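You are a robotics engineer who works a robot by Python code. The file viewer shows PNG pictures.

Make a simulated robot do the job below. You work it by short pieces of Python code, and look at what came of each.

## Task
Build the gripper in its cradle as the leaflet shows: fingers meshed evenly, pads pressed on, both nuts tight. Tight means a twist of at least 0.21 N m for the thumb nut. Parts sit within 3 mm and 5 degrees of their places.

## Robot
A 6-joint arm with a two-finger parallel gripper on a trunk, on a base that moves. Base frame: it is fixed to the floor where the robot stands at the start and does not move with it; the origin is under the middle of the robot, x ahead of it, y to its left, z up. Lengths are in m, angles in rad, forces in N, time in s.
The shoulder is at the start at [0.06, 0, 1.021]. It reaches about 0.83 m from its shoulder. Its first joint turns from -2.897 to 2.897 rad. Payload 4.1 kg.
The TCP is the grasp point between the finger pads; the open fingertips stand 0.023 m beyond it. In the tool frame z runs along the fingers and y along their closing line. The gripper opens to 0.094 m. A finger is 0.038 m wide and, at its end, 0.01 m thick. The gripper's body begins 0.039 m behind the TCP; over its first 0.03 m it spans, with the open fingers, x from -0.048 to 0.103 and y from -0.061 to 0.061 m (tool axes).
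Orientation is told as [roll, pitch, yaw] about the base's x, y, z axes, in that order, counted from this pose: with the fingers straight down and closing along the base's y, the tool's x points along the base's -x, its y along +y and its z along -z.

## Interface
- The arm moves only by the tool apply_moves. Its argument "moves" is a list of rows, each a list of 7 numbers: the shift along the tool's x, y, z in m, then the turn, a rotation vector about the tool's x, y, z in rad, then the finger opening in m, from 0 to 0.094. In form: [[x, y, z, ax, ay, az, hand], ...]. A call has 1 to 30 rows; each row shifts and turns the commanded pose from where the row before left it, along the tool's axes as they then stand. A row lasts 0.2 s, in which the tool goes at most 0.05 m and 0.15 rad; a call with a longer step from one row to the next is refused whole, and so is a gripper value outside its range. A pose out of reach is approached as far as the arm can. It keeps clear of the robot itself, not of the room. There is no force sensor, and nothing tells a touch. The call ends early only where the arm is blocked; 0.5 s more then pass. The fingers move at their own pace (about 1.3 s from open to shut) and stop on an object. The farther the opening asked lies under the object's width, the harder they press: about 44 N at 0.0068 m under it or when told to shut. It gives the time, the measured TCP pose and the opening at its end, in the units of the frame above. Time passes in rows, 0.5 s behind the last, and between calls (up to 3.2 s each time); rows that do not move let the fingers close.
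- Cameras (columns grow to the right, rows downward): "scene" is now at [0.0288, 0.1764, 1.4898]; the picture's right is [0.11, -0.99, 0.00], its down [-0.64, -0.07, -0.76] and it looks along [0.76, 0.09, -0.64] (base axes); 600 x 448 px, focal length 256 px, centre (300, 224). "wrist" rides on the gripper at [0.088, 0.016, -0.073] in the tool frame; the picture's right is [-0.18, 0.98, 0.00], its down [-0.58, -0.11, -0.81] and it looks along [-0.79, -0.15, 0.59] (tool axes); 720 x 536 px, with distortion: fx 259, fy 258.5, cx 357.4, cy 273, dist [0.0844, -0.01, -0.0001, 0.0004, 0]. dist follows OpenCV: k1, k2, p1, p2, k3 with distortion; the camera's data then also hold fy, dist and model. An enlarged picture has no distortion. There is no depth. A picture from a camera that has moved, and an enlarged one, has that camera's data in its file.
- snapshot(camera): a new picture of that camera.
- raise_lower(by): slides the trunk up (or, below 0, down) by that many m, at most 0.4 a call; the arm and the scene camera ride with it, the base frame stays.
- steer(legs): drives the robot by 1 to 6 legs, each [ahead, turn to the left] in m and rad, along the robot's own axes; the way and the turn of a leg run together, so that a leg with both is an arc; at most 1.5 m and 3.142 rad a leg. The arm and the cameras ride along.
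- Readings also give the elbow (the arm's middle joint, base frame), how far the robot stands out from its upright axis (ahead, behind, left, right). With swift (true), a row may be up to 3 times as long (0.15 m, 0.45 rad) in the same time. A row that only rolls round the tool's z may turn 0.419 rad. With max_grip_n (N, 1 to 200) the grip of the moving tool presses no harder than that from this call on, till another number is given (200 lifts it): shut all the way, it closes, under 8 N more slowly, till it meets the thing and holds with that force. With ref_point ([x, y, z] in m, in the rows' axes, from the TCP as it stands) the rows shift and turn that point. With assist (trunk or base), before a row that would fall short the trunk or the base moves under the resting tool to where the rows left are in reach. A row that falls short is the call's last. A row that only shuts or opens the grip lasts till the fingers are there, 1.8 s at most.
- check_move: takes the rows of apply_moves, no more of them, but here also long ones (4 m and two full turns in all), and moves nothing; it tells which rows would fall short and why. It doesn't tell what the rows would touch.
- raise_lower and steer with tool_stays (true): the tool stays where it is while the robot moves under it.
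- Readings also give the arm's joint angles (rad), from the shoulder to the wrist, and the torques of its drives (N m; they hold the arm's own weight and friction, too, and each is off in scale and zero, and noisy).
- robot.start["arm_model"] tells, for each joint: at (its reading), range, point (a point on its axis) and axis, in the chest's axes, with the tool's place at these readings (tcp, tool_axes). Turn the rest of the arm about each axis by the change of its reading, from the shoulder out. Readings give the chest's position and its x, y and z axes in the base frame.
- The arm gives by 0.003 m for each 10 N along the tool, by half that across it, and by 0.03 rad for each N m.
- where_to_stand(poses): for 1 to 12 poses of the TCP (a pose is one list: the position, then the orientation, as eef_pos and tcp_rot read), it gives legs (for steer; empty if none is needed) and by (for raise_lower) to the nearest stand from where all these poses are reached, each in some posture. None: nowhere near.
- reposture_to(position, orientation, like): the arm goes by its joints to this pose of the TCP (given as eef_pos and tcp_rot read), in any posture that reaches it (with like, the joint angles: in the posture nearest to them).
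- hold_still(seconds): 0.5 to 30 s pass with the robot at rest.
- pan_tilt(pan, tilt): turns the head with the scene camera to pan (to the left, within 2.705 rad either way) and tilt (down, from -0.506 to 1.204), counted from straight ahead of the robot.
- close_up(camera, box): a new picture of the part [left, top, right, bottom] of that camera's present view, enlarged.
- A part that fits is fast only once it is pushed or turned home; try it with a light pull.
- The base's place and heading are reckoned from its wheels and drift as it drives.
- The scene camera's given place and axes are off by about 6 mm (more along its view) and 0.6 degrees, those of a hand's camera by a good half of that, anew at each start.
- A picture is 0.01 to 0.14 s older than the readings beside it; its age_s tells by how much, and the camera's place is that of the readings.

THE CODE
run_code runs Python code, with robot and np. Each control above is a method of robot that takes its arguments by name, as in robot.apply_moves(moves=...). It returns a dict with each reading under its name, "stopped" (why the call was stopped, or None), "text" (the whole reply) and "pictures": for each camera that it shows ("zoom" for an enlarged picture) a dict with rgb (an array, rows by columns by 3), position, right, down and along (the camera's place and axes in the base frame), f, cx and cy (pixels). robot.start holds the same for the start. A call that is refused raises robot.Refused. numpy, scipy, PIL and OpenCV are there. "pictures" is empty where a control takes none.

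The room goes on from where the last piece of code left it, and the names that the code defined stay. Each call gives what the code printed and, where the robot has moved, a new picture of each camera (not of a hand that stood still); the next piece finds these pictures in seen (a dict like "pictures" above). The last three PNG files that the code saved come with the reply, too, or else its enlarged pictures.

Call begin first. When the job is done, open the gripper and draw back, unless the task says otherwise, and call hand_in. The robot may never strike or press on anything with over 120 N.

Request:
begin()

```text
The code runs in /workdir/runs/start0.
time: 0.0
eef_pos: [0.3195, -0.2673, 1.1905]
tcp_rot: [0.002, 0.0, 0.001]
gripper_width: 0.0941
joint angles: [0.799, -0.003, 0.0, 1.581, 0.0, 1.566, -0.799]
joint torques: [0.13, -9.31, -0.51, -8.17, 0.14, -0.05, -0.02]
elbow: [0.0848, -0.0253, 1.3346]
trunk travel left (down, up): [-0.451, 0.139]
robot x, y, heading: [-0.0016, -0.0008, -0.003]
stands out: [0.372, 0.255, 0.286, 0.328]
chest position: [-0.0002, 0.0001, 1.0206]
chest axes: [[1.0, 0.0, 0.0], [0.0, 1.0, 0.0], [0.0, 0.0, 1.0]]
head pan, tilt: [0.112, 0.7]
at 0 s; pictures: scene, wrist
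```

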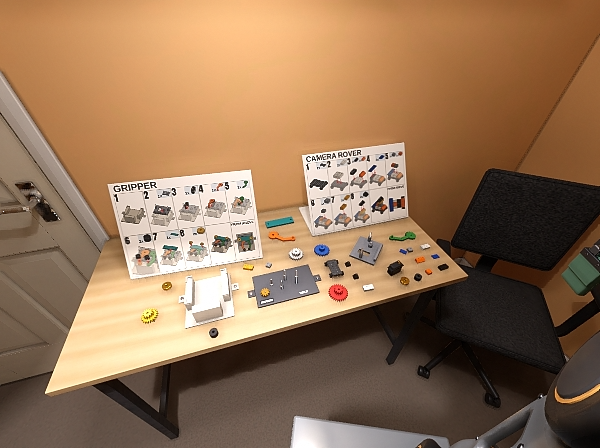

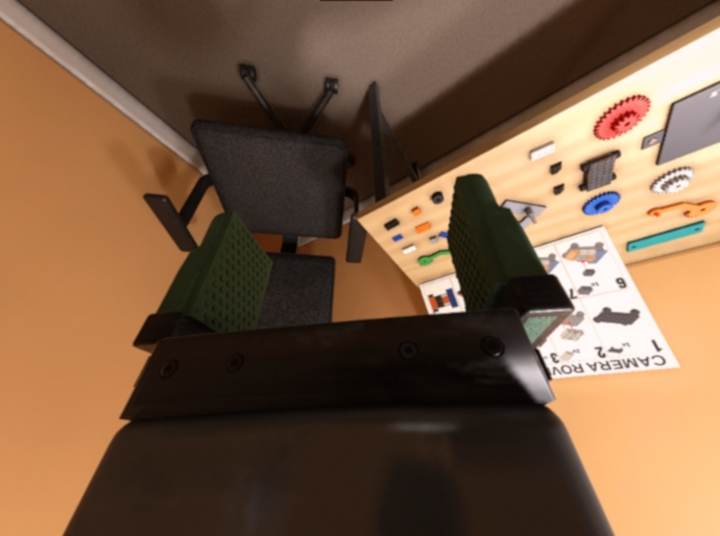

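```python
print(robot.start.keys())
print(robot.start['arm_model'])
for k,v in robot.start['pictures'].items():
    print(k,{a:b for a,b in v.items() if a!='rgb'})
r=robot.close_up(camera='scene',box=[100,165,270,292])
print(r['text'])
r=robot.close_up(camera='scene',box=[120,250,270,350])
r=robot.close_up(camera='scene',box=[230,210,380,320])
```

```text
dict_keys(['stopped', 'text', 'time', 'eef_pos', 'tcp_rot', 'gripper_width', 'joint angles', 'joint torques', 'elbow', 'trunk travel left (down, up)', 'robot x, y, heading', 'stands out', 'chest position', 'chest axes', 'head pan, tilt', 'pictures', 'arm_model'])
{'at': [0.80006, -0.00419, 0.0, 1.58074, 0.0, 1.56504, -0.80006], 'range': [[-2.86234, 2.86234], [-1.46608, 2.05949], [0.0, 0.0], [0.03491, 2.56563], [-2.86234, 2.86234], [-2.00713, 2.00713], [-3.00197, 3.00197]], 'point': [[0.06, 0.0, -0.1608], [0.06, 0.0, 0.0001], [0.0598, 0.0003, 0.0937], [0.0844, -0.0251, 0.3124], [0.1596, -0.1026, 0.348], [0.3192, -0.2669, 0.3466], [0.3192, -0.2669, 0.2766]], 'axis': [[0.0, 0.0, -1.0], [0.7174, 0.6967, 0.0], [0.0, 0.0, 0.0], [0.7174, 0.6967, 0.0], [0.6967, -0.7173, -0.0058], [0.7174, 0.6967, 0.0], [0.0, 0.0, -1.0]], 'slides': [False, False, False, False, False, False, False], 'tcp': [0.3192, -0.2669, 0.1696], 'tool_axes': [[-1.0, -0.0001, 0.0], [-0.0001, 1.0, 0.0], [0.0, 0.0, -1.0]]}
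scene {'position': array([0.0288, 0.1764, 1.4898]), 'right': array([ 0.1118, -0.9937,  0.    ]), 'down': array([-0.6407, -0.0721, -0.7644]), 'along': array([ 0.7596,  0.0854, -0.6448]), 'f': 256.0, 'cx': 300.0, 'cy': 224.0, 'age_s': 0.031}
wrist {'position': array([ 0.2336, -0.2495,  1.2619]), 'right': array([1.858e-01, 9.826e-01, 3.000e-04]), 'down': array([ 0.5815, -0.1103,  0.806 ]), 'along': array([ 0.792 , -0.1496, -0.5919]), 'f': 259.0, 'cx': 357.4, 'cy': 273.0, 'fy': 258.5, 'dist': array([ 0.0844, -0.01  , -0.0001,  0.0004,  0.    ]), 'model': 'radial', 'age_s': 0.033}
3.53 times; it has an f, cx and cy of its own
at 0 s; pictures: 002_zoom.png, 003_zoom.png, 004_zoom.png
```

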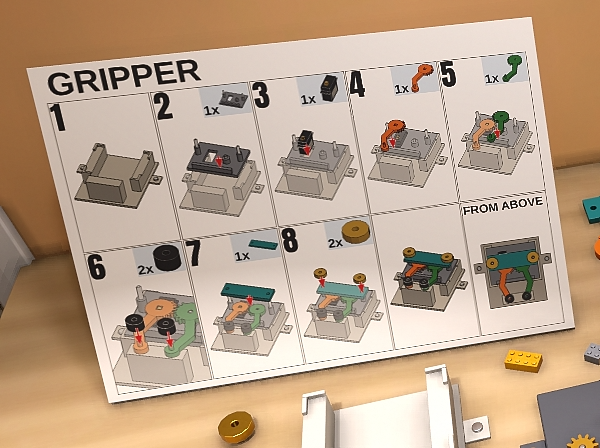

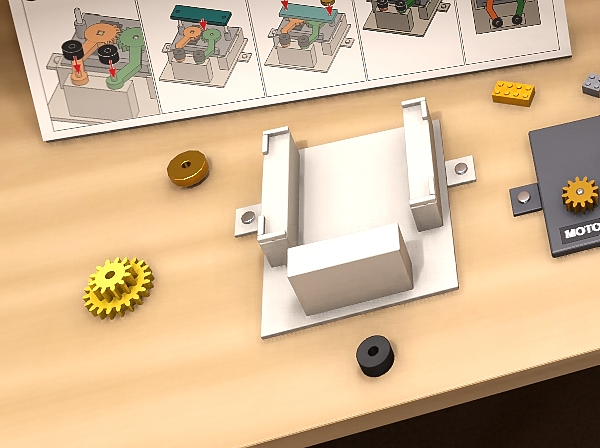

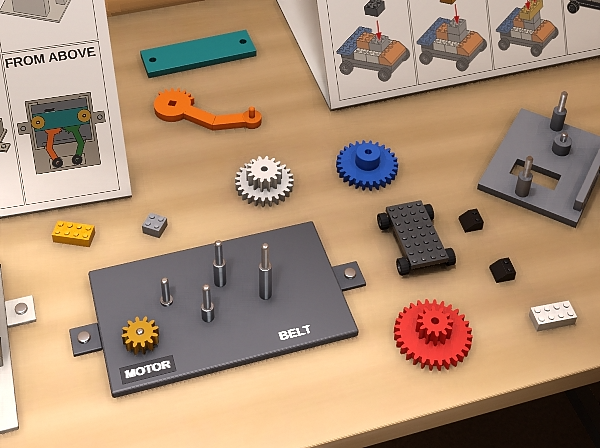

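```python
r=robot.close_up(camera='scene',box=[110,185,200,235])
r=robot.close_up(camera='scene',box=[170,175,260,230])
r=robot.close_up(camera='scene',box=[340,215,460,305])
```

```text
at 0 s; pictures: 005_zoom.png, 006_zoom.png, 007_zoom.png
```

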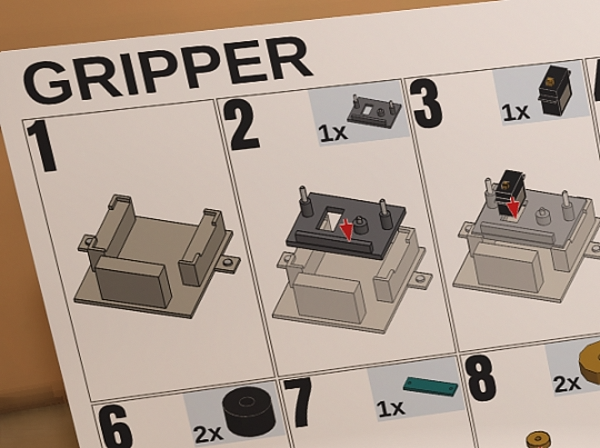

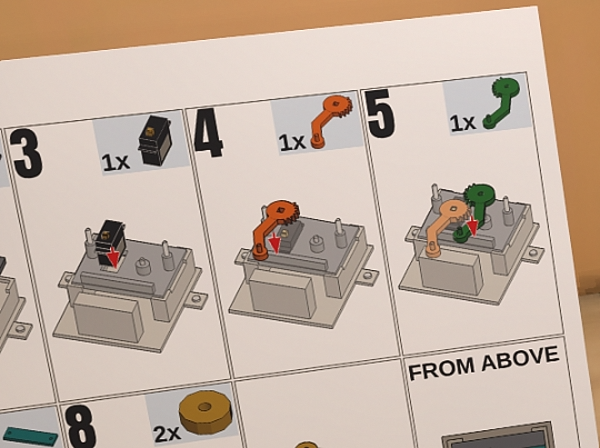

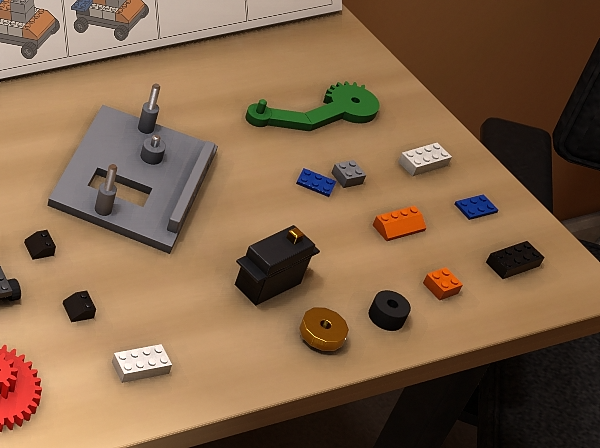

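```python
r=robot.close_up(camera='scene',box=[118,228,188,280])
r=robot.close_up(camera='scene',box=[195,218,265,268])
r=robot.close_up(camera='scene',box=[345,225,420,281])
```

```text
at 0 s; pictures: 008_zoom.png, 009_zoom.png, 010_zoom.png
```

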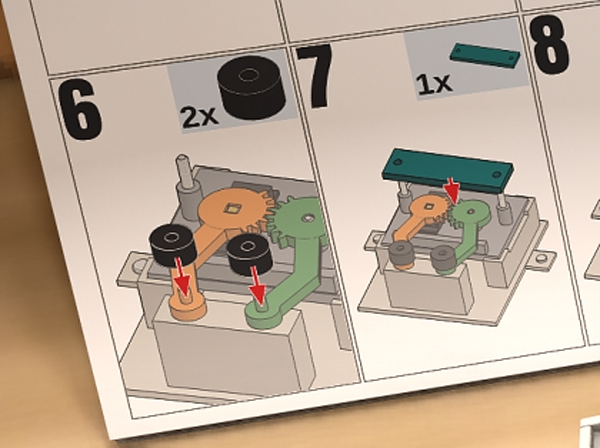

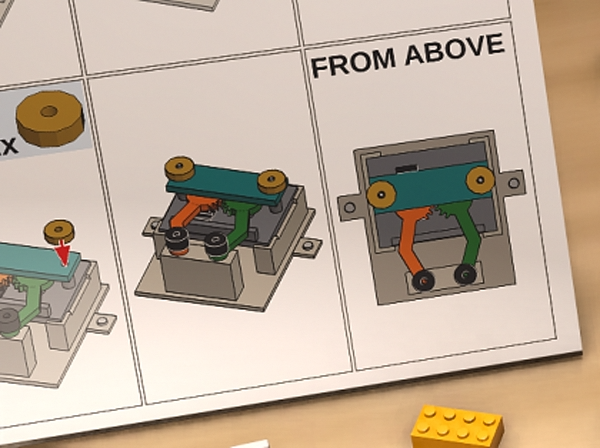

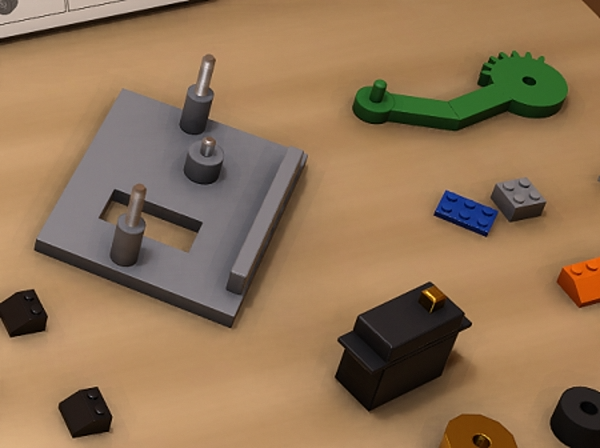

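```python
import time, cv2, pickle
from scipy.spatial.transform import Rotation as Rot
from scipy.optimize import least_squares
from PIL import Image
np.set_printoptions(precision=4,suppress=True,linewidth=150)
R0=np.diag([-1.,1.,-1.])
def rpy2R(rpy): return Rot.from_euler('xyz',rpy).as_matrix()@R0
def R2rpy(R): return Rot.from_matrix(R@R0.T).as_euler('xyz')
def Rz(a): return Rot.from_euler('z',a).as_matrix()
def ray(pic,uv):
    uv=np.asarray(uv,float)
    fx=pic['f'];fy=pic.get('fy',fx)
    if 'dist' in pic and pic['dist'] is not None:
        K=np.array([[fx,0,pic['cx']],[0,fy,pic['cy']],[0,0,1]])
        n=cv2.undistortPointsIter(uv.reshape(1,1,2),K,np.array(pic['dist']),None,None,(3,100,1e-10)).ravel()
    else:
        n=np.array([(uv[0]-pic['cx'])/fx,(uv[1]-pic['cy'])/fy])
    d=pic['along']+n[0]*pic['right']+n[1]*pic['down']
    return np.array(pic['position']),d/np.linalg.norm(d)
def onz(pic,uv,z):
    o,d=ray(pic,uv); return o+d*(z-o[2])/d[2]
def proj(pic,P):
    P=np.atleast_2d(P)-pic['position']
    x=P@pic['right']/(P@pic['along']); y=P@pic['down']/(P@pic['along'])
    if 'dist' in pic and pic['dist'] is not None:
        k1,k2,p1,p2,k3=pic['dist']; r2=x*x+y*y; s=1+k1*r2+k2*r2**2+k3*r2**3
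        x,y=x*s+2*p1*x*y+p2*(r2+2*x*x), y*s+p1*(r2+2*y*y)+2*p2*x*y
    return np.c_[pic['f']*x+pic['cx'],pic.get('fy',pic['f'])*y+pic['cy']]
def tri(obs):
    A=np.zeros((3,3));b=np.zeros(3)
    rs=[ray(p,uv) for p,uv in obs]
    for o,d in rs:
        M=np.eye(3)-np.outer(d,d);A+=M;b+=M@o
    X=np.linalg.solve(A,b)
    return X,[float(np.linalg.norm(np.cross(X-o,d))) for o,d in rs]
def save(name,img): Image.fromarray(np.ascontiguousarray(img)).save(name)
z1=robot.close_up(camera='scene',box=[120,250,270,350])
print(z1.keys()); print({a:b for a,b in z1['pictures']['zoom'].items() if a!='rgb'}, z1['pictures']['zoom']['rgb'].shape)
s0=robot.start['pictures']['scene']
r=robot.pan_tilt(pan=0.112,tilt=1.2)
print(r['text'])
```

```text
dict_keys(['stopped', 'text', '4.00 times; it has an f, cx and cy of its own', 'pictures'])
{'position': array([0.0288, 0.1764, 1.4898]), 'right': array([ 0.1118, -0.9937,  0.    ]), 'down': array([-0.6407, -0.0721, -0.7644]), 'along': array([ 0.7596,  0.0854, -0.6448]), 'f': 1023.9, 'cx': 720.0, 'cy': -80.0, 'age_s': 0.031} (448, 600, 3)
time: 1.3
eef_pos: [0.3195, -0.2673, 1.1905]
tcp_rot: [0.002, 0.0, 0.001]
gripper_width: 0.0941
joint angles: [0.799, -0.003, 0.0, 1.581, 0.0, 1.566, -0.799]
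joint torques: [-0.34, -9.62, -0.56, -8.1, 0.1, -0.01, 0.0]
elbow: [0.0848, -0.0253, 1.3346]
trunk travel left (down, up): [-0.451, 0.139]
robot x, y, heading: [-0.0016, -0.0008, -0.003]
stands out: [0.372, 0.255, 0.284, 0.328]
chest position: [-0.0002, 0.0001, 1.0206]
chest axes: [[1.0, 0.0, 0.0], [0.0, 1.0, 0.0], [0.0, 0.0, 1.0]]
head pan, tilt: [0.112, 1.197]
at 1 s; pictures: scene, wrist, 011_zoom.png
```

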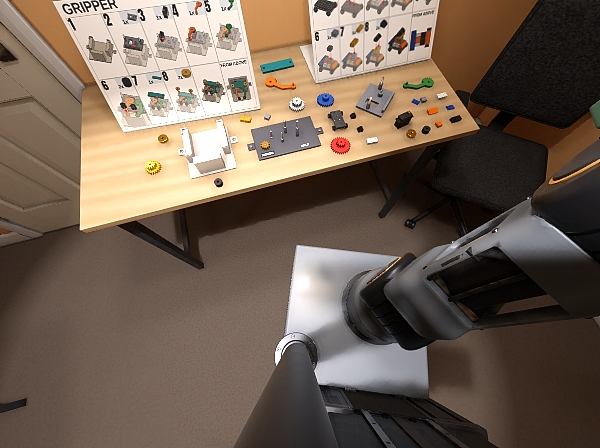

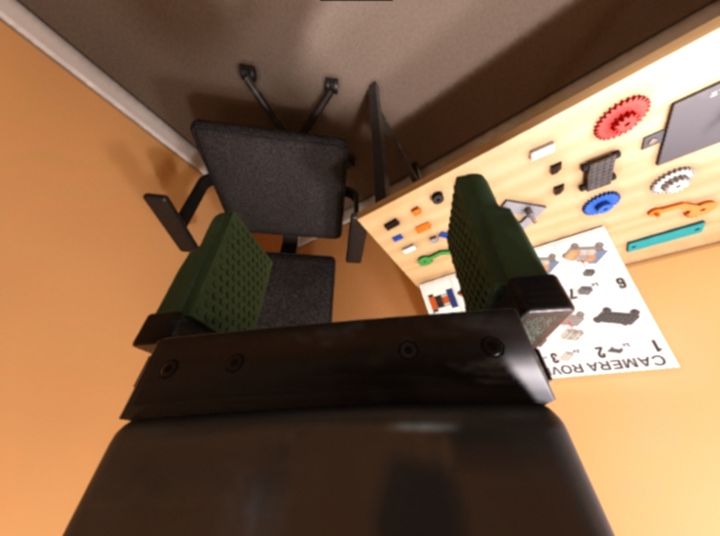

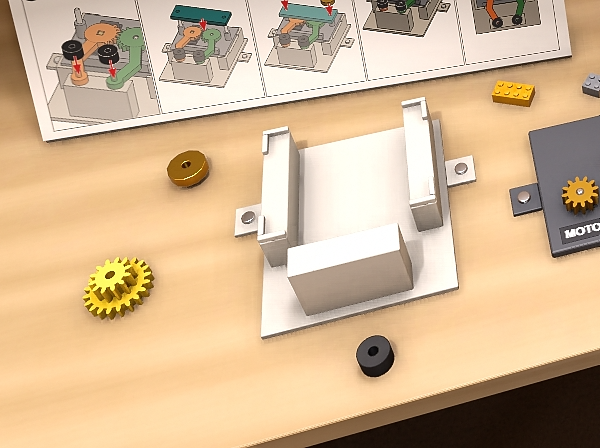

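```python
w0=robot.start['pictures']['wrist']
print(tri([(s0,(338,291)),(w0,(622,117))]))
print(tri([(s0,(468,276)),(w0,(358,218))]))
print(tri([(s0,(321,249)),(w0,(601,203))]))
print(tri([(s0,(368,287)),(w0,(542,151))]))
s1=seen['scene']
for uv in [(297,245),(428,395),(80,229),(480,130)]:
    print(uv,onz(s1,uv,0.75),onz(s1,uv,0.78))
```

```text
(array([0.5135, 0.1115, 0.8137]), [0.0018487326048509153, 0.0018487326048508884])
(array([ 0.635 , -0.3241,  0.802 ]), [0.0015348305489728425, 0.0015348305489731192])
(array([0.6929, 0.1735, 0.8112]), [0.001414048031189605, 0.0014140480311894397])
(array([0.5428, 0.0168, 0.8127]), [0.0003761616615638755, 0.0003761616615642284])
(297, 245) [0.2062 0.205  0.75  ] [0.1973 0.2036 0.78  ]
(428, 395) [-0.1216 -0.1413  0.75  ] [-0.1165 -0.1279  0.78  ]
(80, 229) [0.1837 0.8412 0.75  ] [0.1757 0.8127 0.78  ]
(480, 130) [ 0.6856 -0.373   0.75  ] [ 0.6563 -0.3497  0.78  ]
at 1 s; pictures: none, as the robot has not moved
```

```python
H=0.80
A=onz(s1,(80,229),H);B=onz(s1,(480,130),H)
e=(B-A)/np.linalg.norm(B-A); n=np.array([-e[1],e[0],0]); print(A,B,np.degrees(np.arctan2(n[1],n[0])), 'dist',A@n)
for nm,uv in dict(cradle=(208,302),nut1=(167,287),pad1=(214,333),cover=(279,222),orange=(280,237),plate=(366,251),servo=(395,271),nut2=(405,282),pad2=(418,278),green=(402,237),leafL=(131,279),leafR=(263,257),leaf2L=(312,236),leaf2R=(408,217)).items():
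    p=onz(s0,uv,H); print(nm,p,'depth',round((p-A)@n,3),'along',round((p-A)@e,3))
print('robot',(-A)@n,(-A)@e)
r=robot.pan_tilt(pan=1.4,tilt=1.0); save('a.png',robot.snapshot(camera='scene')['pictures']['scene']['rgb'])
r=robot.pan_tilt(pan=-1.4,tilt=1.0); save('b.png',robot.snapshot(camera='scene')['pictures']['scene']['rgb'])
r=robot.pan_tilt(pan=0.3,tilt=0.9)
```

```text
[0.1704 0.7936 0.8   ] [ 0.6367 -0.3341  0.8   ] 22.461304349619812 dist 0.46071884125747326
cradle [0.4408 0.5069 0.8   ] depth 0.14 along 0.368
nut1 [0.4792 0.66   0.8   ] depth 0.234 along 0.241
pad1 [0.3482 0.4526 0.8   ] depth 0.034 along 0.383
cover [0.8445 0.3572 0.8   ] depth 0.456 along 0.661
orange [0.7536 0.3372 0.8   ] depth 0.365 along 0.645
plate [0.7143 0.0068 0.8   ] depth 0.202 along 0.935
servo [ 0.6293 -0.0842  0.8   ] depth 0.089 along 0.987
nut2 [ 0.5856 -0.1091  0.8   ] depth 0.039 along 0.993
pad2 [ 0.6073 -0.1555  0.8   ] depth 0.041 along 1.044
green [ 0.8074 -0.1406  0.8   ] depth 0.232 along 1.107
leafL [0.4962 0.7953 0.8   ] depth 0.302 along 0.123
leafR [0.6421 0.3803 0.8   ] depth 0.278 along 0.562
leaf2L [0.7735 0.2123 0.8   ] depth 0.335 along 0.768
leaf2R [ 0.9402 -0.1905  0.8   ] depth 0.335 along 1.204
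robot -0.46071884125747326 0.6683074540324868
at 8 s; pictures: scene, wrist, a.png, b.png
```

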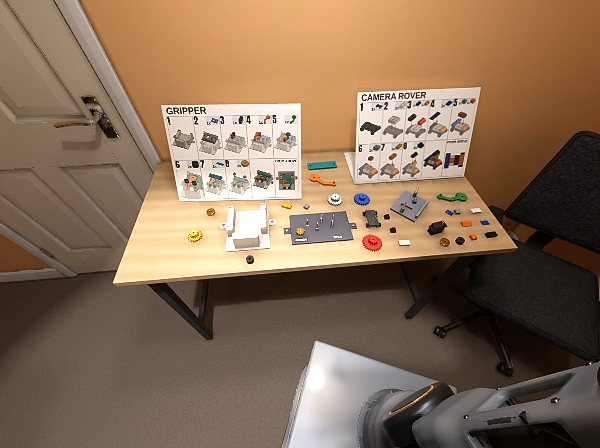

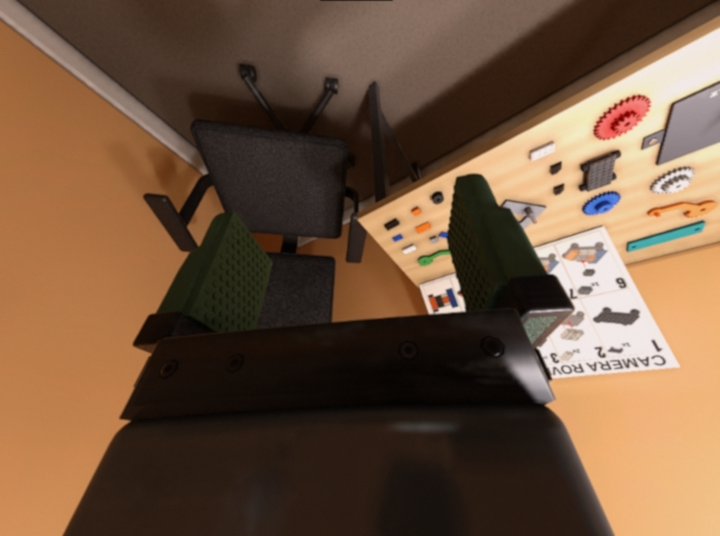

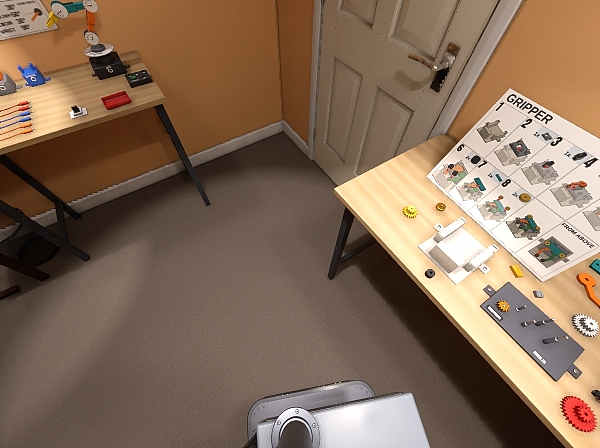

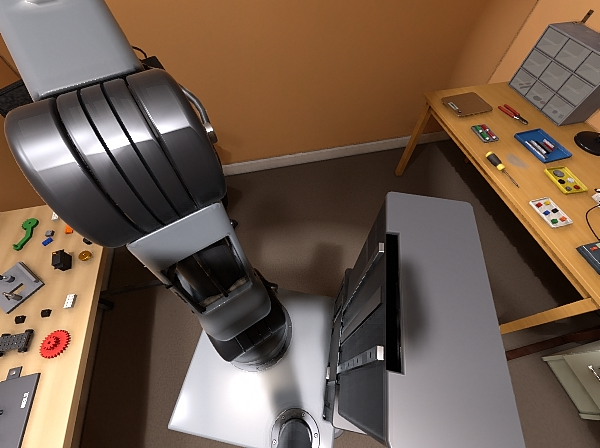

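```python
r=robot.steer(legs=[[0,0.395],[0.19,0]])
print(r['text'])
r=robot.pan_tilt(pan=-0.15,tilt=1.0)
```

```text
time: 11.3
eef_pos: [0.5778, -0.041, 1.1914]
tcp_rot: [0.001, 0.001, 0.4]
gripper_width: 0.0941
joint angles: [0.801, -0.003, 0.0, 1.581, 0.0, 1.564, -0.801]
joint torques: [-0.4, -9.32, -0.78, -7.98, 0.15, -0.02, -0.03]
elbow: [0.2685, 0.09, 1.3323]
trunk travel left (down, up): [-0.451, 0.139]
robot x, y, heading: [0.1815, 0.0835, 0.405]
stands out: [0.372, 0.258, 0.297, 0.328]
chest position: [0.1804, 0.0799, 1.0199]
chest axes: [[0.921, 0.3896, 0.0001], [-0.3896, 0.921, 0.0], [-0.0001, 0.0, 1.0]]
head pan, tilt: [0.3, 0.901]
at 13 s; pictures: scene, wrist
```

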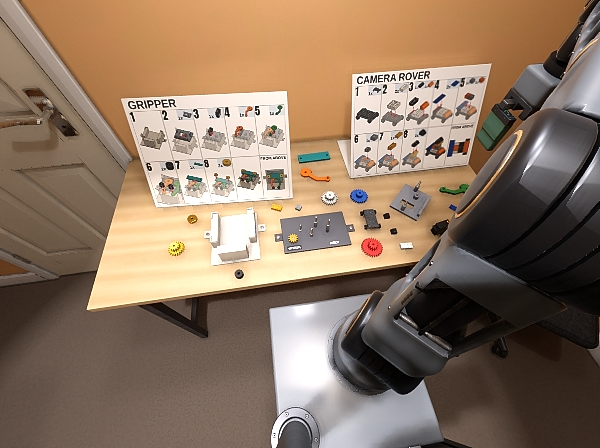

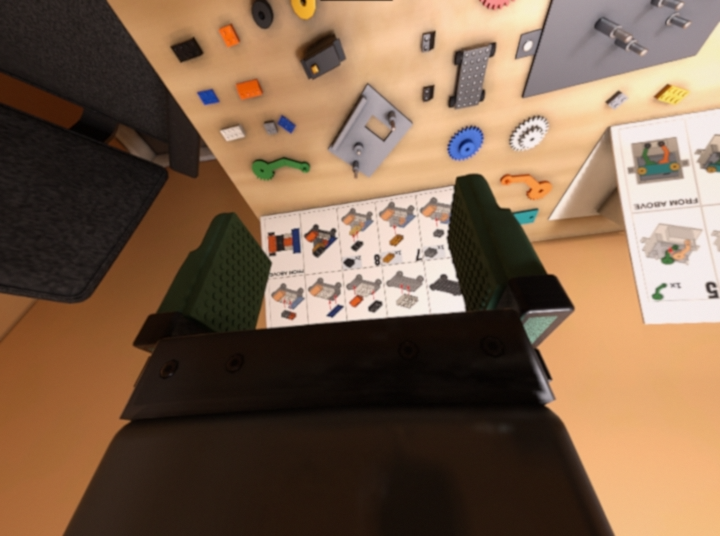

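```python
TH=0.40; TO=np.array([0.1804,0.0799,0.0]); TR=Rz(TH)
def toT(p): return (np.asarray(p)-TO)@TR
def frT(p): return TR@np.asarray(p)+TO
def picT(pic):
    q=dict(pic); q['position']=toT(pic['position'])
    for k in ('right','down','along'): q[k]=TR.T@np.array(pic[k])
    return q
class S: pass
st=S(); st.g=0.094; st.log=[]
def upd(r):
    st.r=r; st.p=toT(r['eef_pos']); st.R=TR.T@rpy2R(r['tcp_rot']); st.w=r['gripper_width']; st.q=np.array(r['joint angles']); st.tq=np.array(r['joint torques'])
    if r.get('stopped'): print('STOPPED',r['stopped'])
    return r
def Rt(yaw,pitch=0,roll=0): return Rz(np.radians(yaw))@Rot.from_euler('y',np.radians(pitch)).as_matrix()@Rot.from_euler('x',np.radians(roll)).as_matrix()@R0
def show(tag=''):
    print(tag,'p',st.p,'rpy',np.degrees(R2rpy(st.R)).round(2),'w',st.w,'| cmd-err mm',((st.p-st.cp)*1000).round(2),'deg',np.degrees(Rot.from_matrix(st.R@st.cR.T).as_rotvec()).round(2),'q',st.q.round(2),'tq',st.tq)
def rows_to(p0,Ra,p1,Rb,g,step=0.04,astep=0.12,n=None):
    rv=Rot.from_matrix(Ra.T@Rb).as_rotvec(); d=np.asarray(p1)-p0
    if n is None: n=max(1,int(np.ceil(max(np.linalg.norm(d)/step,np.linalg.norm(rv)/astep)-1e-9)))
    rows=[];R=Ra.copy();dR=Rot.from_rotvec(rv/n).as_matrix()
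    for i in range(n):
        rows.append([*map(float,R.T@d/n),*map(float,rv/n),float(g)]);R=R@dR
    return rows
def sync(): st.cp=st.p.copy(); st.cR=st.R.copy()
def run_rows(rows,**kw):
    for i in range(0,len(rows),30):
        r=upd(robot.apply_moves(moves=rows[i:i+30],**kw))
        if r.get('stopped'):
            print(r['text']); sync(); return False
    return True
def goto(p=None,R=None,g=None,step=0.04,astep=0.12,**kw):
    p=st.cp if p is None else np.array(p,float); R=st.cR if R is None else R
    if g is not None: st.g=g
    ok=run_rows(rows_to(st.cp,st.cR,p,R,st.g,step,astep),**kw)
    if ok: st.cp=p.copy(); st.cR=R.copy()
    return ok
def check(p,R):
    rows=rows_to(st.cp,st.cR,np.array(p,float),R,st.g,0.3,0.8)
    return robot.check_move(moves=rows)['text']
upd(robot.hold_still(seconds=0.5)); sync(); show()
s2=picT(robot.snapshot(camera='scene')['pictures']['scene'])
print(s2['position'])
P={}
for nm,uv in dict(cradle=(208,302),nut1=(167,287),pad1=(214,333),cover=(279,222),orange=(280,237),plate=(366,251),servo=(395,271),nut2=(405,282),pad2=(418,278),green=(402,237)).items():
    P[nm]=toT(onz(s0,uv,H)); print(nm,P[nm],check(P[nm]+[0,0,0.03],Rt(0)))
```

```text
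p [ 0.3189 -0.2661  1.1913] rpy [ 0.06  0.06 -0.  ] w 0.0941 | cmd-err mm [0. 0. 0.] deg [0. 0. 0.] q [ 0.8  -0.    0.    1.58  0.    1.56 -0.8 ] tq [-0.56 -9.85 -0.24 -8.46  0.12  0.   -0.02]
[0.012  0.1555 1.4653]
cradle [0.4061 0.2919 0.8   ] every row is in reach
nut1 [0.5011 0.4179 0.8   ] every row is in reach
pad1 [0.2997 0.278  0.8   ] every row is in reach
cover [ 0.7197 -0.0032  0.8   ] would fall short: row 3 (row 3: the arm is stretched; short by 0.011 m and 0.0 rad; no clear posture reaches the last pose from here; it does with the base 0.1 m ahead and 0.0 to the left; it does with the tool turned by [0.489, -0.192, 0.0] rad about the base axes; with assist the robot looks for a place from which the rows are in reach)
orange [0.6282 0.0138 0.8   ] every row is in reach
plate [ 0.4632 -0.2753  0.8   ] every row is in reach
servo [ 0.3495 -0.3259  0.8   ] every row is in reach
nut2 [ 0.2997 -0.3318  0.8   ] every row is in reach
pad2 [ 0.3015 -0.3831  0.8   ] every row is in reach
green [ 0.4916 -0.4473  0.8   ] every row is in reach
at 13 s; pictures: scene, wrist
```

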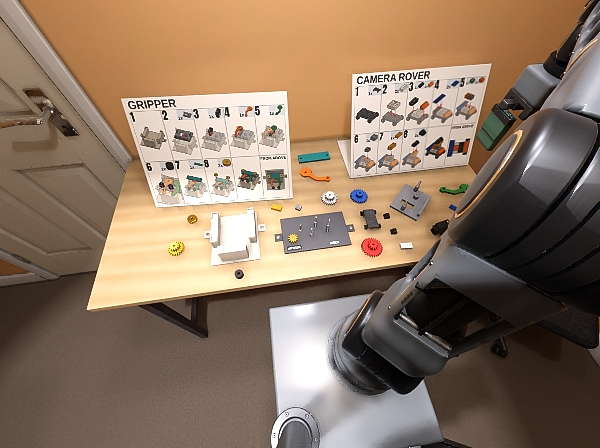

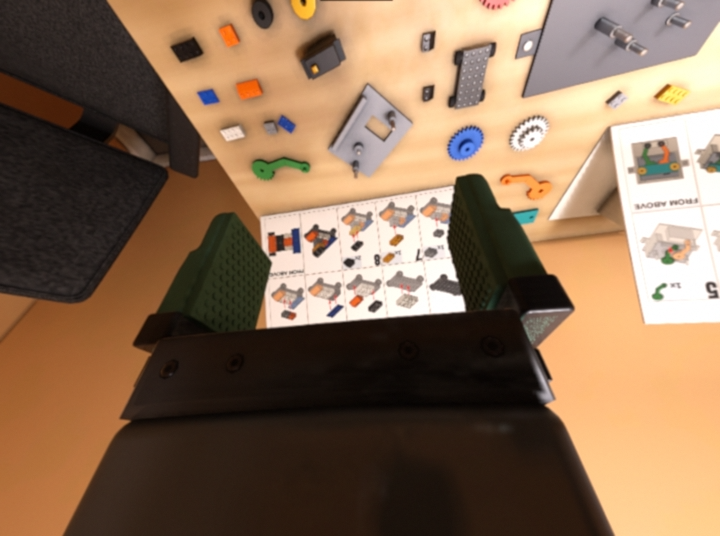

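```python
def snap(cam='wrist'):
    return picT(robot.snapshot(camera=cam)['pictures'][cam])
def zoom(cam,box):
    return picT(robot.close_up(camera=cam,box=[float(b) for b in box])['pictures']['zoom'])
print(check([0.33,-0.15,1.1],Rt(110)))
goto([0.33,-0.15,1.1],Rt(110)); show()
w1=snap(); s3=snap('scene')
```

```text
every row is in reach
 p [ 0.3308 -0.152   1.0992] rpy [  0.17   0.23 110.41] w 0.0941 | cmd-err mm [ 0.81 -2.03 -0.8 ] deg [-0.27  0.08  0.41] q [ 0.51 -0.19  0.    2.04 -0.    1.29 -2.43] tq [-0.3  -7.07 -0.59 -7.97  0.16 -0.18  0.02]
at 17 s; pictures: scene, wrist
```

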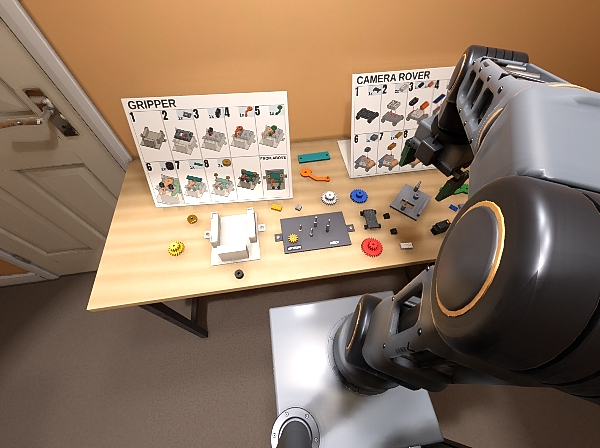

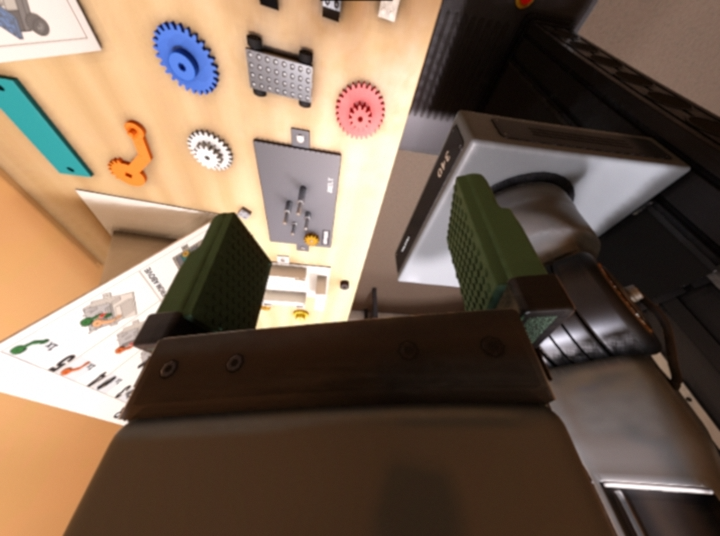

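```python
print(tri([(s3,(270,308)),(w1,(399,280))]))
print(tri([(s3,(372,246)),(w1,(359,110))]))
for uv in [(440,10),(400,148),(352,310)]: print(onz(w1,uv,0.80))
for uv in [(88,308),(400,266)]: print(onz(s3,uv,0.80))
upd(robot.hold_still(seconds=1)); show()
print(st.r['text'])
```

```text
(array([0.1792, 0.2011, 0.849 ]), [0.0008406711887123062, 0.0008406711887122519])
(array([ 0.3193, -0.0986,  0.816 ]), [0.0009861916998954382, 0.0009861916998953877])
[ 0.2551 -0.1885  0.8   ]
[ 0.252 -0.054  0.8  ]
[0.2445 0.4413 0.8   ]
[0.2631 0.6641 0.8   ]
[ 0.2535 -0.1638  0.8   ]
 p [ 0.3308 -0.1519  1.0994] rpy [  0.29   0.17 110.12] w 0.0941 | cmd-err mm [ 0.76 -1.89 -0.6 ] deg [-0.26  0.21  0.12] q [ 0.51 -0.19  0.    2.04 -0.    1.29 -2.43] tq [-0.08 -6.83 -0.27 -8.    0.13 -0.04  0.  ]
time: 17.8
eef_pos: [0.5442, 0.0688, 1.0994]
tcp_rot: [0.005, 0.003, 2.322]
gripper_width: 0.0941
joint angles: [0.508, -0.188, 0.0, 2.042, -0.005, 1.288, -2.431]
joint torques: [-0.08, -6.83, -0.27, -8.0, 0.13, -0.04, 0.0]
elbow: [0.2156, 0.1044, 1.3358]
trunk travel left (down, up): [-0.451, 0.139]
robot x, y, heading: [0.1813, 0.0835, 0.405]
stands out: [0.395, 0.258, 0.276, 0.268]
chest position: [0.1803, 0.0799, 1.0199]
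chest axes: [[0.9209, 0.3897, 0.0], [-0.3897, 0.9209, 0.0], [0.0, 0.0, 1.0]]
head pan, tilt: [-0.152, 1.002]
at 18 s; pictures: scene, wrist
```

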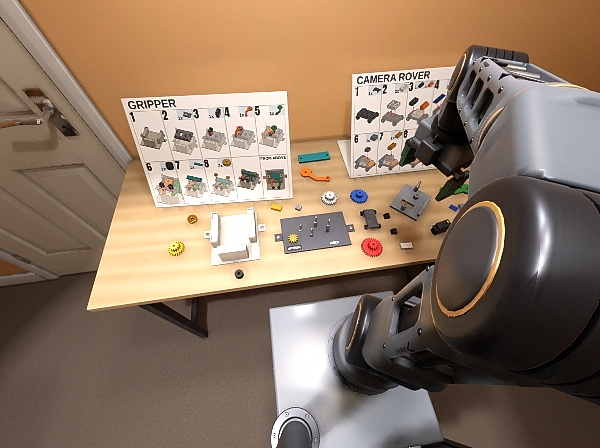

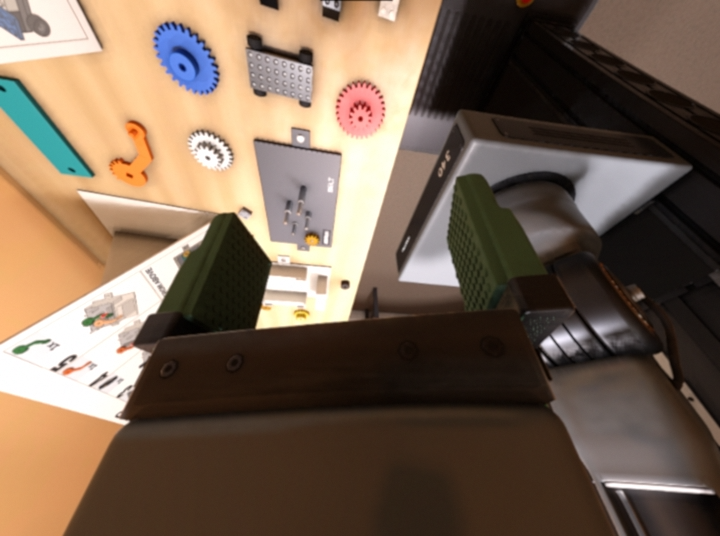

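```python
goto([0.33,-0.1,1.15],Rt(0))
r=robot.steer(legs=[[0.035,0]])
print(r['text'])
r=robot.hold_still(seconds=1.0)
ca=np.array(r['chest axes']); TH=float(np.arctan2(ca[0,1],ca[0,0])); TO=np.array([*r['chest position'][:2],0.]); TR=Rz(TH)
print(TH,TO)
upd(r); sync(); show()
```

```text
time: 22.4
eef_pos: [0.5584, 0.1289, 1.1473]
tcp_rot: [-0.006, -0.001, 0.403]
gripper_width: 0.0941
joint angles: [0.356, -0.278, 0.0, 1.972, -0.003, 1.442, -0.358]
joint torques: [-0.16, -5.4, -0.63, -8.35, 0.13, -0.08, 0.0]
elbow: [0.219, 0.1163, 1.3303]
trunk travel left (down, up): [-0.451, 0.139]
robot x, y, heading: [0.2159, 0.0925, 0.404]
stands out: [0.379, 0.264, 0.276, 0.268]
chest position: [0.2128, 0.0938, 1.0202]
chest axes: [[0.9208, 0.39, -0.0002], [-0.39, 0.9208, 0.0], [0.0002, 0.0001, 1.0]]
head pan, tilt: [-0.152, 1.002]
0.40054530071541433 [0.2125 0.0937 0.    ]
 p [ 0.3319 -0.1024  1.1474] rpy [-0.34 -0.06  0.14] w 0.0941 | cmd-err mm [0. 0. 0.] deg [0. 0. 0.] q [ 0.36 -0.28  0.    1.97 -0.    1.44 -0.36] tq [-0.28 -5.48 -0.44 -8.55  0.17 -0.02 -0.04]
at 23 s; pictures: scene, wrist
```

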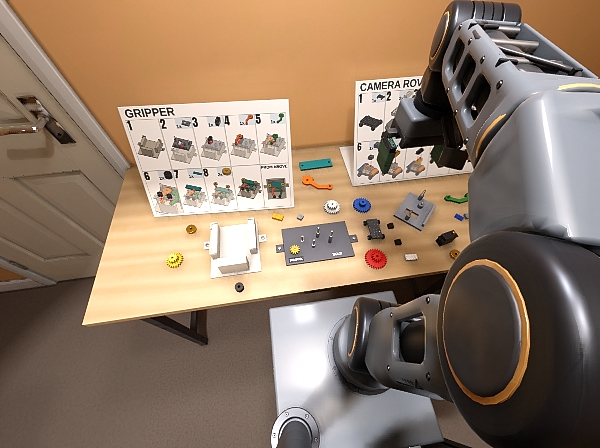

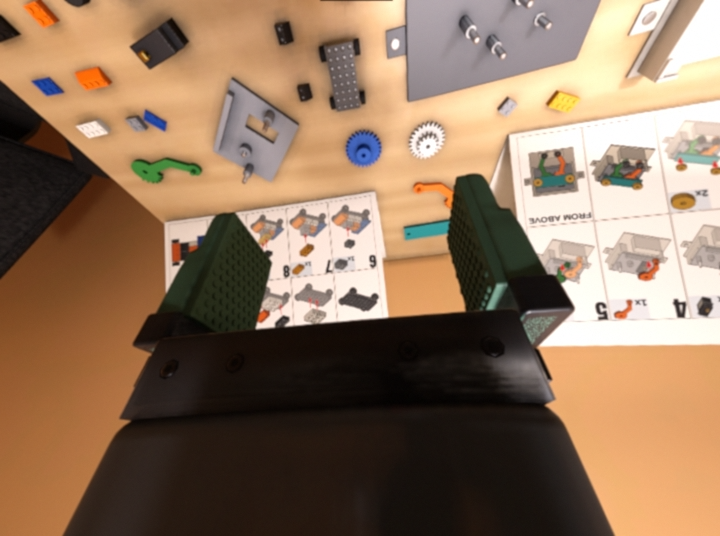

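```python
s4=snap('scene')
for nm,uv in dict(cradle=(235,250),leafL=(155,217),leafR=(295,208),leaf2L=(353,186)).items(): print(nm,onz(s4,uv,H))
print(tri([(s4,(118,107)),(picT(s0),(108,185))]) )
goto([0.36,0.29,1.05],Rt(0)); show()
for i in range(3):
    upd(robot.hold_still(seconds=0.5)); show()
t=time.time(); z=zoom('wrist',[240,0,480,179]); print(time.time()-t, z['rgb'].shape,z['f'],z['cx'],z['cy'])
w=snap()
for k in ('right','down','along'): print(k,st.R.T@w[k],st.R.T@z[k])
print(st.R.T@(w['position']-st.p))
```

```text
cradle [0.3741 0.2907 0.8   ]
leafL [0.5286 0.5373 0.8   ]
leafR [0.4969 0.0977 0.8   ]
leaf2L [ 0.5589 -0.1108  0.8   ]
(array([0.6584, 0.5106, 1.0872]), [0.0015974739953034931, 0.0015974739953035358])
 p [0.3602 0.2924 1.0475] rpy [-0.34  0.   -0.03] w 0.0941 | cmd-err mm [ 0.22  2.39 -2.5 ] deg [-0.34  0.   -0.03] q [-0.78  0.19  0.    1.78 -0.01  1.18  0.78] tq [  0.39 -12.61  -0.24  -7.93   0.27  -0.15  -0.03]
 p [0.3605 0.2925 1.0474] rpy [-0.23 -0.11 -0.03] w 0.0941 | cmd-err mm [ 0.48  2.49 -2.6 ] deg [-0.23 -0.11 -0.03] q [-0.78  0.19  0.    1.78 -0.    1.18  0.78] tq [ -0.04 -12.66  -0.38  -7.91   0.17  -0.09  -0.04]
 p [0.3605 0.2925 1.0475] rpy [-0.23 -0.11 -0.03] w 0.0941 | cmd-err mm [ 0.48  2.49 -2.5 ] deg [-0.23 -0.11 -0.03] q [-0.78  0.19  0.    1.78 -0.    1.18  0.78] tq [ -0.31 -12.43  -0.6   -8.14   0.14  -0.07  -0.01]
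 p [0.3605 0.2925 1.0475] rpy [-0.23 -0.11 -0.03] w 0.0941 | cmd-err mm [ 0.48  2.49 -2.5 ] deg [-0.23 -0.11 -0.03] q [-0.78  0.19  0.    1.78 -0.    1.18  0.78] tq [ -0.12 -12.54  -0.19  -8.06   0.18  -0.07  -0.06]
1.2583842277526855 (540, 720, 3) 797.9 352.5 784.6
right [-0.1844  0.9828 -0.0009] [-0.1844  0.9828 -0.0009]
down [-0.5803 -0.1095 -0.807 ] [-0.5803 -0.1095 -0.807 ]
along [-0.7933 -0.1483  0.5905] [-0.7933 -0.1483  0.5905]
[ 0.0866  0.0151 -0.0732]
at 27 s; pictures: scene, wrist, 052_zoom.png
```

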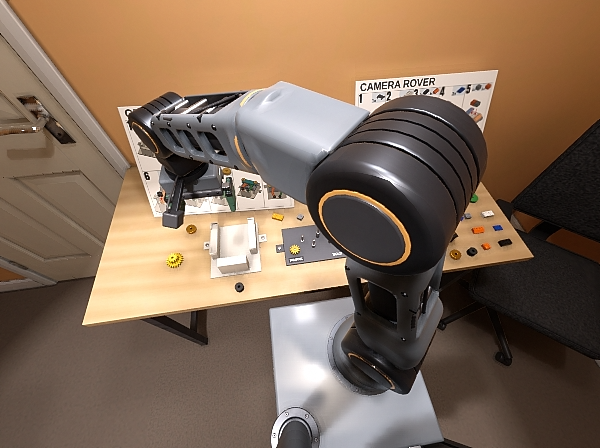

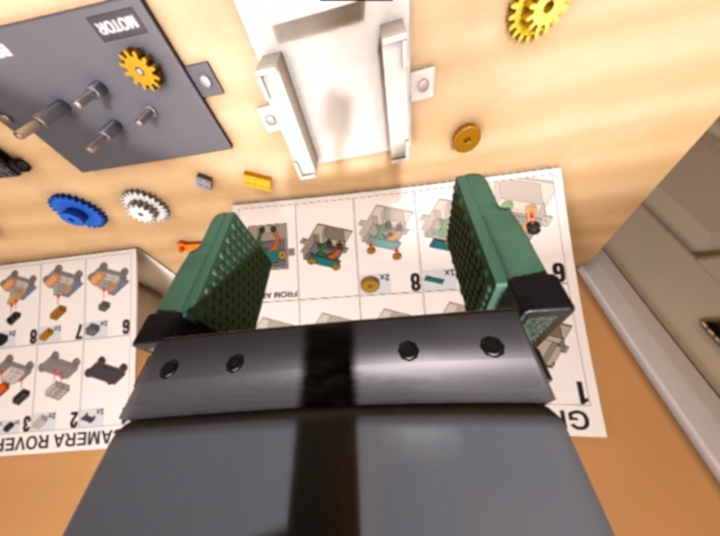

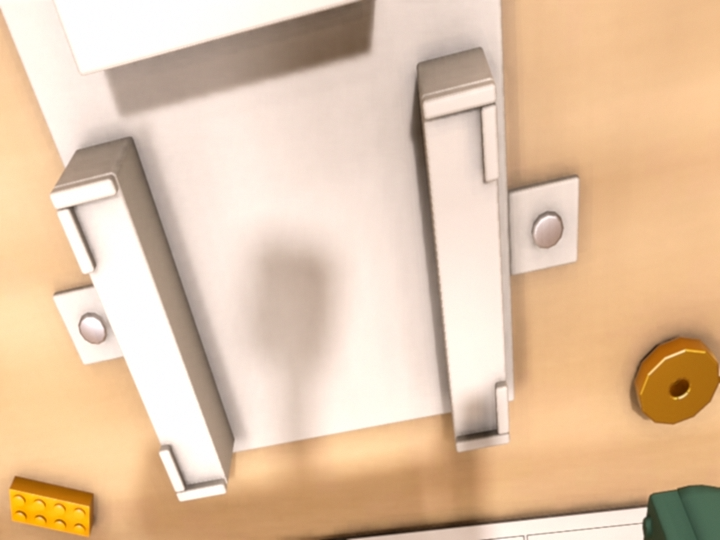

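```python
def rel():
    w=snap(); Rc=np.c_[w['right'],w['down'],w['along']]
    return st.R.T@(w['position']-st.p), np.degrees(Rot.from_matrix(st.R.T@Rc).as_rotvec())
def line(tag=''):
    a,b=rel()
    print(tag,'err',((st.p-st.cp)*1000).round(2),np.degrees(Rot.from_matrix(st.R@st.cR.T).as_rotvec()).round(2),'cam',(a*1000).round(2),b.round(2),'chest',st.r['chest position'])
for i in range(2):
    goto(st.cp); line('zero')
for d in [[0,-1,0],[0,-1,0],[0,-1,0],[0,0,1],[0,0,1],[0,0,1],[0,0,-20],[0,0,20],[20,0,0],[-20,0,0],[0,20,0],[0,-20,0]]:
    goto(st.cp+np.array(d)/1000); line(str(d))
```

```text
zero err [ 0.48  2.49 -2.5 ] [-0.23 -0.11 -0.03] cam [ 86.61  15.11 -73.23] [-38.91 -46.81  92.33] chest [0.2125, 0.0938, 1.0202]
zero err [ 0.48  2.49 -2.5 ] [-0.23 -0.11 -0.03] cam [ 86.61  15.11 -73.23] [-38.91 -46.81  92.33] chest [0.2125, 0.0938, 1.0202]
[0, -1, 0] err [-0.22  1.07 -0.  ] [-0.23 -0.11 -0.03] cam [ 86.95  16.88 -71.34] [-38.99 -46.78  92.32] chest [0.2125, 0.0937, 1.0202]
[0, -1, 0] err [0.65 1.05 0.7 ] [-0.23 -0.11 -0.03] cam [ 87.19  18.62 -70.85] [-38.91 -46.82  92.28] chest [0.2125, 0.0937, 1.0202]
[0, -1, 0] err [-0.08  1.6  -0.2 ] [-0.23 -0.11 -0.03] cam [ 86.81  16.18 -70.84] [-38.87 -46.82  92.31] chest [0.2125, 0.0937, 1.0202]
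[0, 0, 1] err [ 0.92  1.4  -0.  ] [-0.23 -0.11 -0.03] cam [ 87.07  16.83 -72.64] [-38.97 -46.7   92.23] chest [0.2126, 0.0938, 1.0202]
[0, 0, 1] err [ 0.32 -0.52  1.2 ] [-0.23 -0.11 -0.03] cam [ 86.57  18.03 -70.15] [-38.95 -46.73  92.37] chest [0.2125, 0.0937, 1.0202]
[0, 0, 1] err [0.11 0.76 0.7 ] [-0.23 -0.11 -0.03] cam [ 87.45  16.99 -71.44] [-39.   -46.79  92.22] chest [0.2126, 0.0939, 1.0202]
[0, 0, -20] err [ 0.52 -0.82  1.  ] [-0.23  0.   -0.03] cam [ 86.82  17.52 -72.37] [-38.91 -46.89  92.33] chest [0.2125, 0.0937, 1.0202]
[0, 0, 20] err [-0.12  1.51  1.2 ] [-0.23 -0.11 -0.03] cam [ 87.25  15.38 -72.24] [-38.83 -46.77  92.36] chest [0.2125, 0.0939, 1.0202]
[20, 0, 0] err [-0.45  0.78  2.2 ] [-0.23  0.   -0.03] cam [ 85.07  15.49 -71.86] [-38.97 -46.9   92.32] chest [0.2126, 0.0938, 1.0202]
[-20, 0, 0] err [1.63 0.77 2.8 ] [-0.23 -0.11 -0.03] cam [ 86.08  16.62 -72.54] [-39.   -46.78  92.33] chest [0.2128, 0.0941, 1.0202]
[0, 20, 0] err [0.74 0.48 3.3 ] [-0.34  0.   -0.03] cam [ 87.51  17.03 -70.4 ] [-39.07 -46.75  92.34] chest [0.2127, 0.0936, 1.0202]
[0, -20, 0] err [1.95 0.75 2.2 ] [ 0.   -0.23  0.03] cam [ 87.28  16.6  -71.75] [-38.58 -46.82  92.31] chest [0.2125, 0.0942, 1.0202]
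at 35 s; pictures: scene, wrist
```

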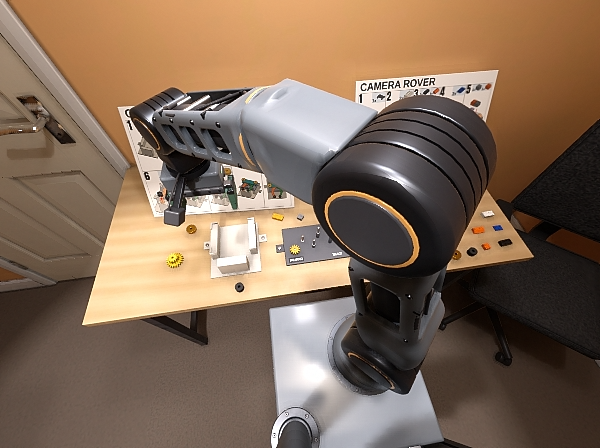

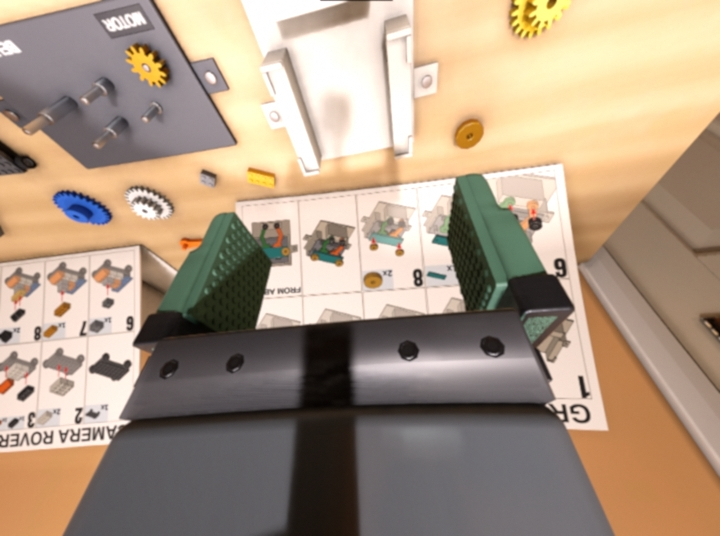

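```python
CAL=[]
TILES=[[0,0,240,180],[240,0,480,180],[480,0,720,180],[240,140,480,320]]
def grab(tiles=TILES,store=CAL,wait=0.5):
    if wait: upd(robot.hold_still(seconds=wait))
    d=dict(p=st.p.copy(),R=st.R.copy(),cp=st.cp.copy(),cR=st.cR.copy(),q=st.q.copy(),w=st.w,wide=snap(),tiles=[zoom('wrist',b) for b in tiles])
    if store is not None: store.append(d)
    return d
print(onz(s4,(294,258),0.81),onz(s4,(337,254),0.81))
t=time.time()
goto([0.33,0.06,1.05],Rt(0))
for (x,y,z,yaw) in [(0.31,0.06,0.94,0),(0.31,0.06,0.96,-40),(0.32,0.05,0.94,-80),(0.32,0.06,0.97,-120),(0.33,0.06,0.94,-150),(0.32,0.06,0.95,40),(0.32,0.06,0.94,85),(0.32,0.06,0.97,130),(0.33,0.06,0.94,170)]:
    if abs(yaw-np.degrees(R2rpy(st.cR)[2]))>150: goto(None,Rt(-40))
    goto([x,y,z],Rt(yaw)); grab([[120,0,360,180],[360,0,600,180]]); 
print(time.time()-t); show()
save('a.png',np.vstack([np.hstack([cv2.resize(CAL[3*i+j]['wide']['rgb'],(480,357)) for j in range(3)]) for i in range(3)]))
```

```text
[0.3185 0.1256 0.81  ] [0.3124 0.0038 0.81  ]
41.534817934036255
 p [0.3297 0.0625 0.9402] rpy [  0.29   0.   169.98] w 0.0941 | cmd-err mm [-0.33  2.5   0.2 ] deg [-0.28  0.05 -0.02] q [-0.23 -0.06  0.    2.44 -0.    0.77 -2.74] tq [-0.44 -7.34 -0.36 -6.41  0.13 -0.08  0.03]
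at 60 s; pictures: scene, wrist, a.png
```

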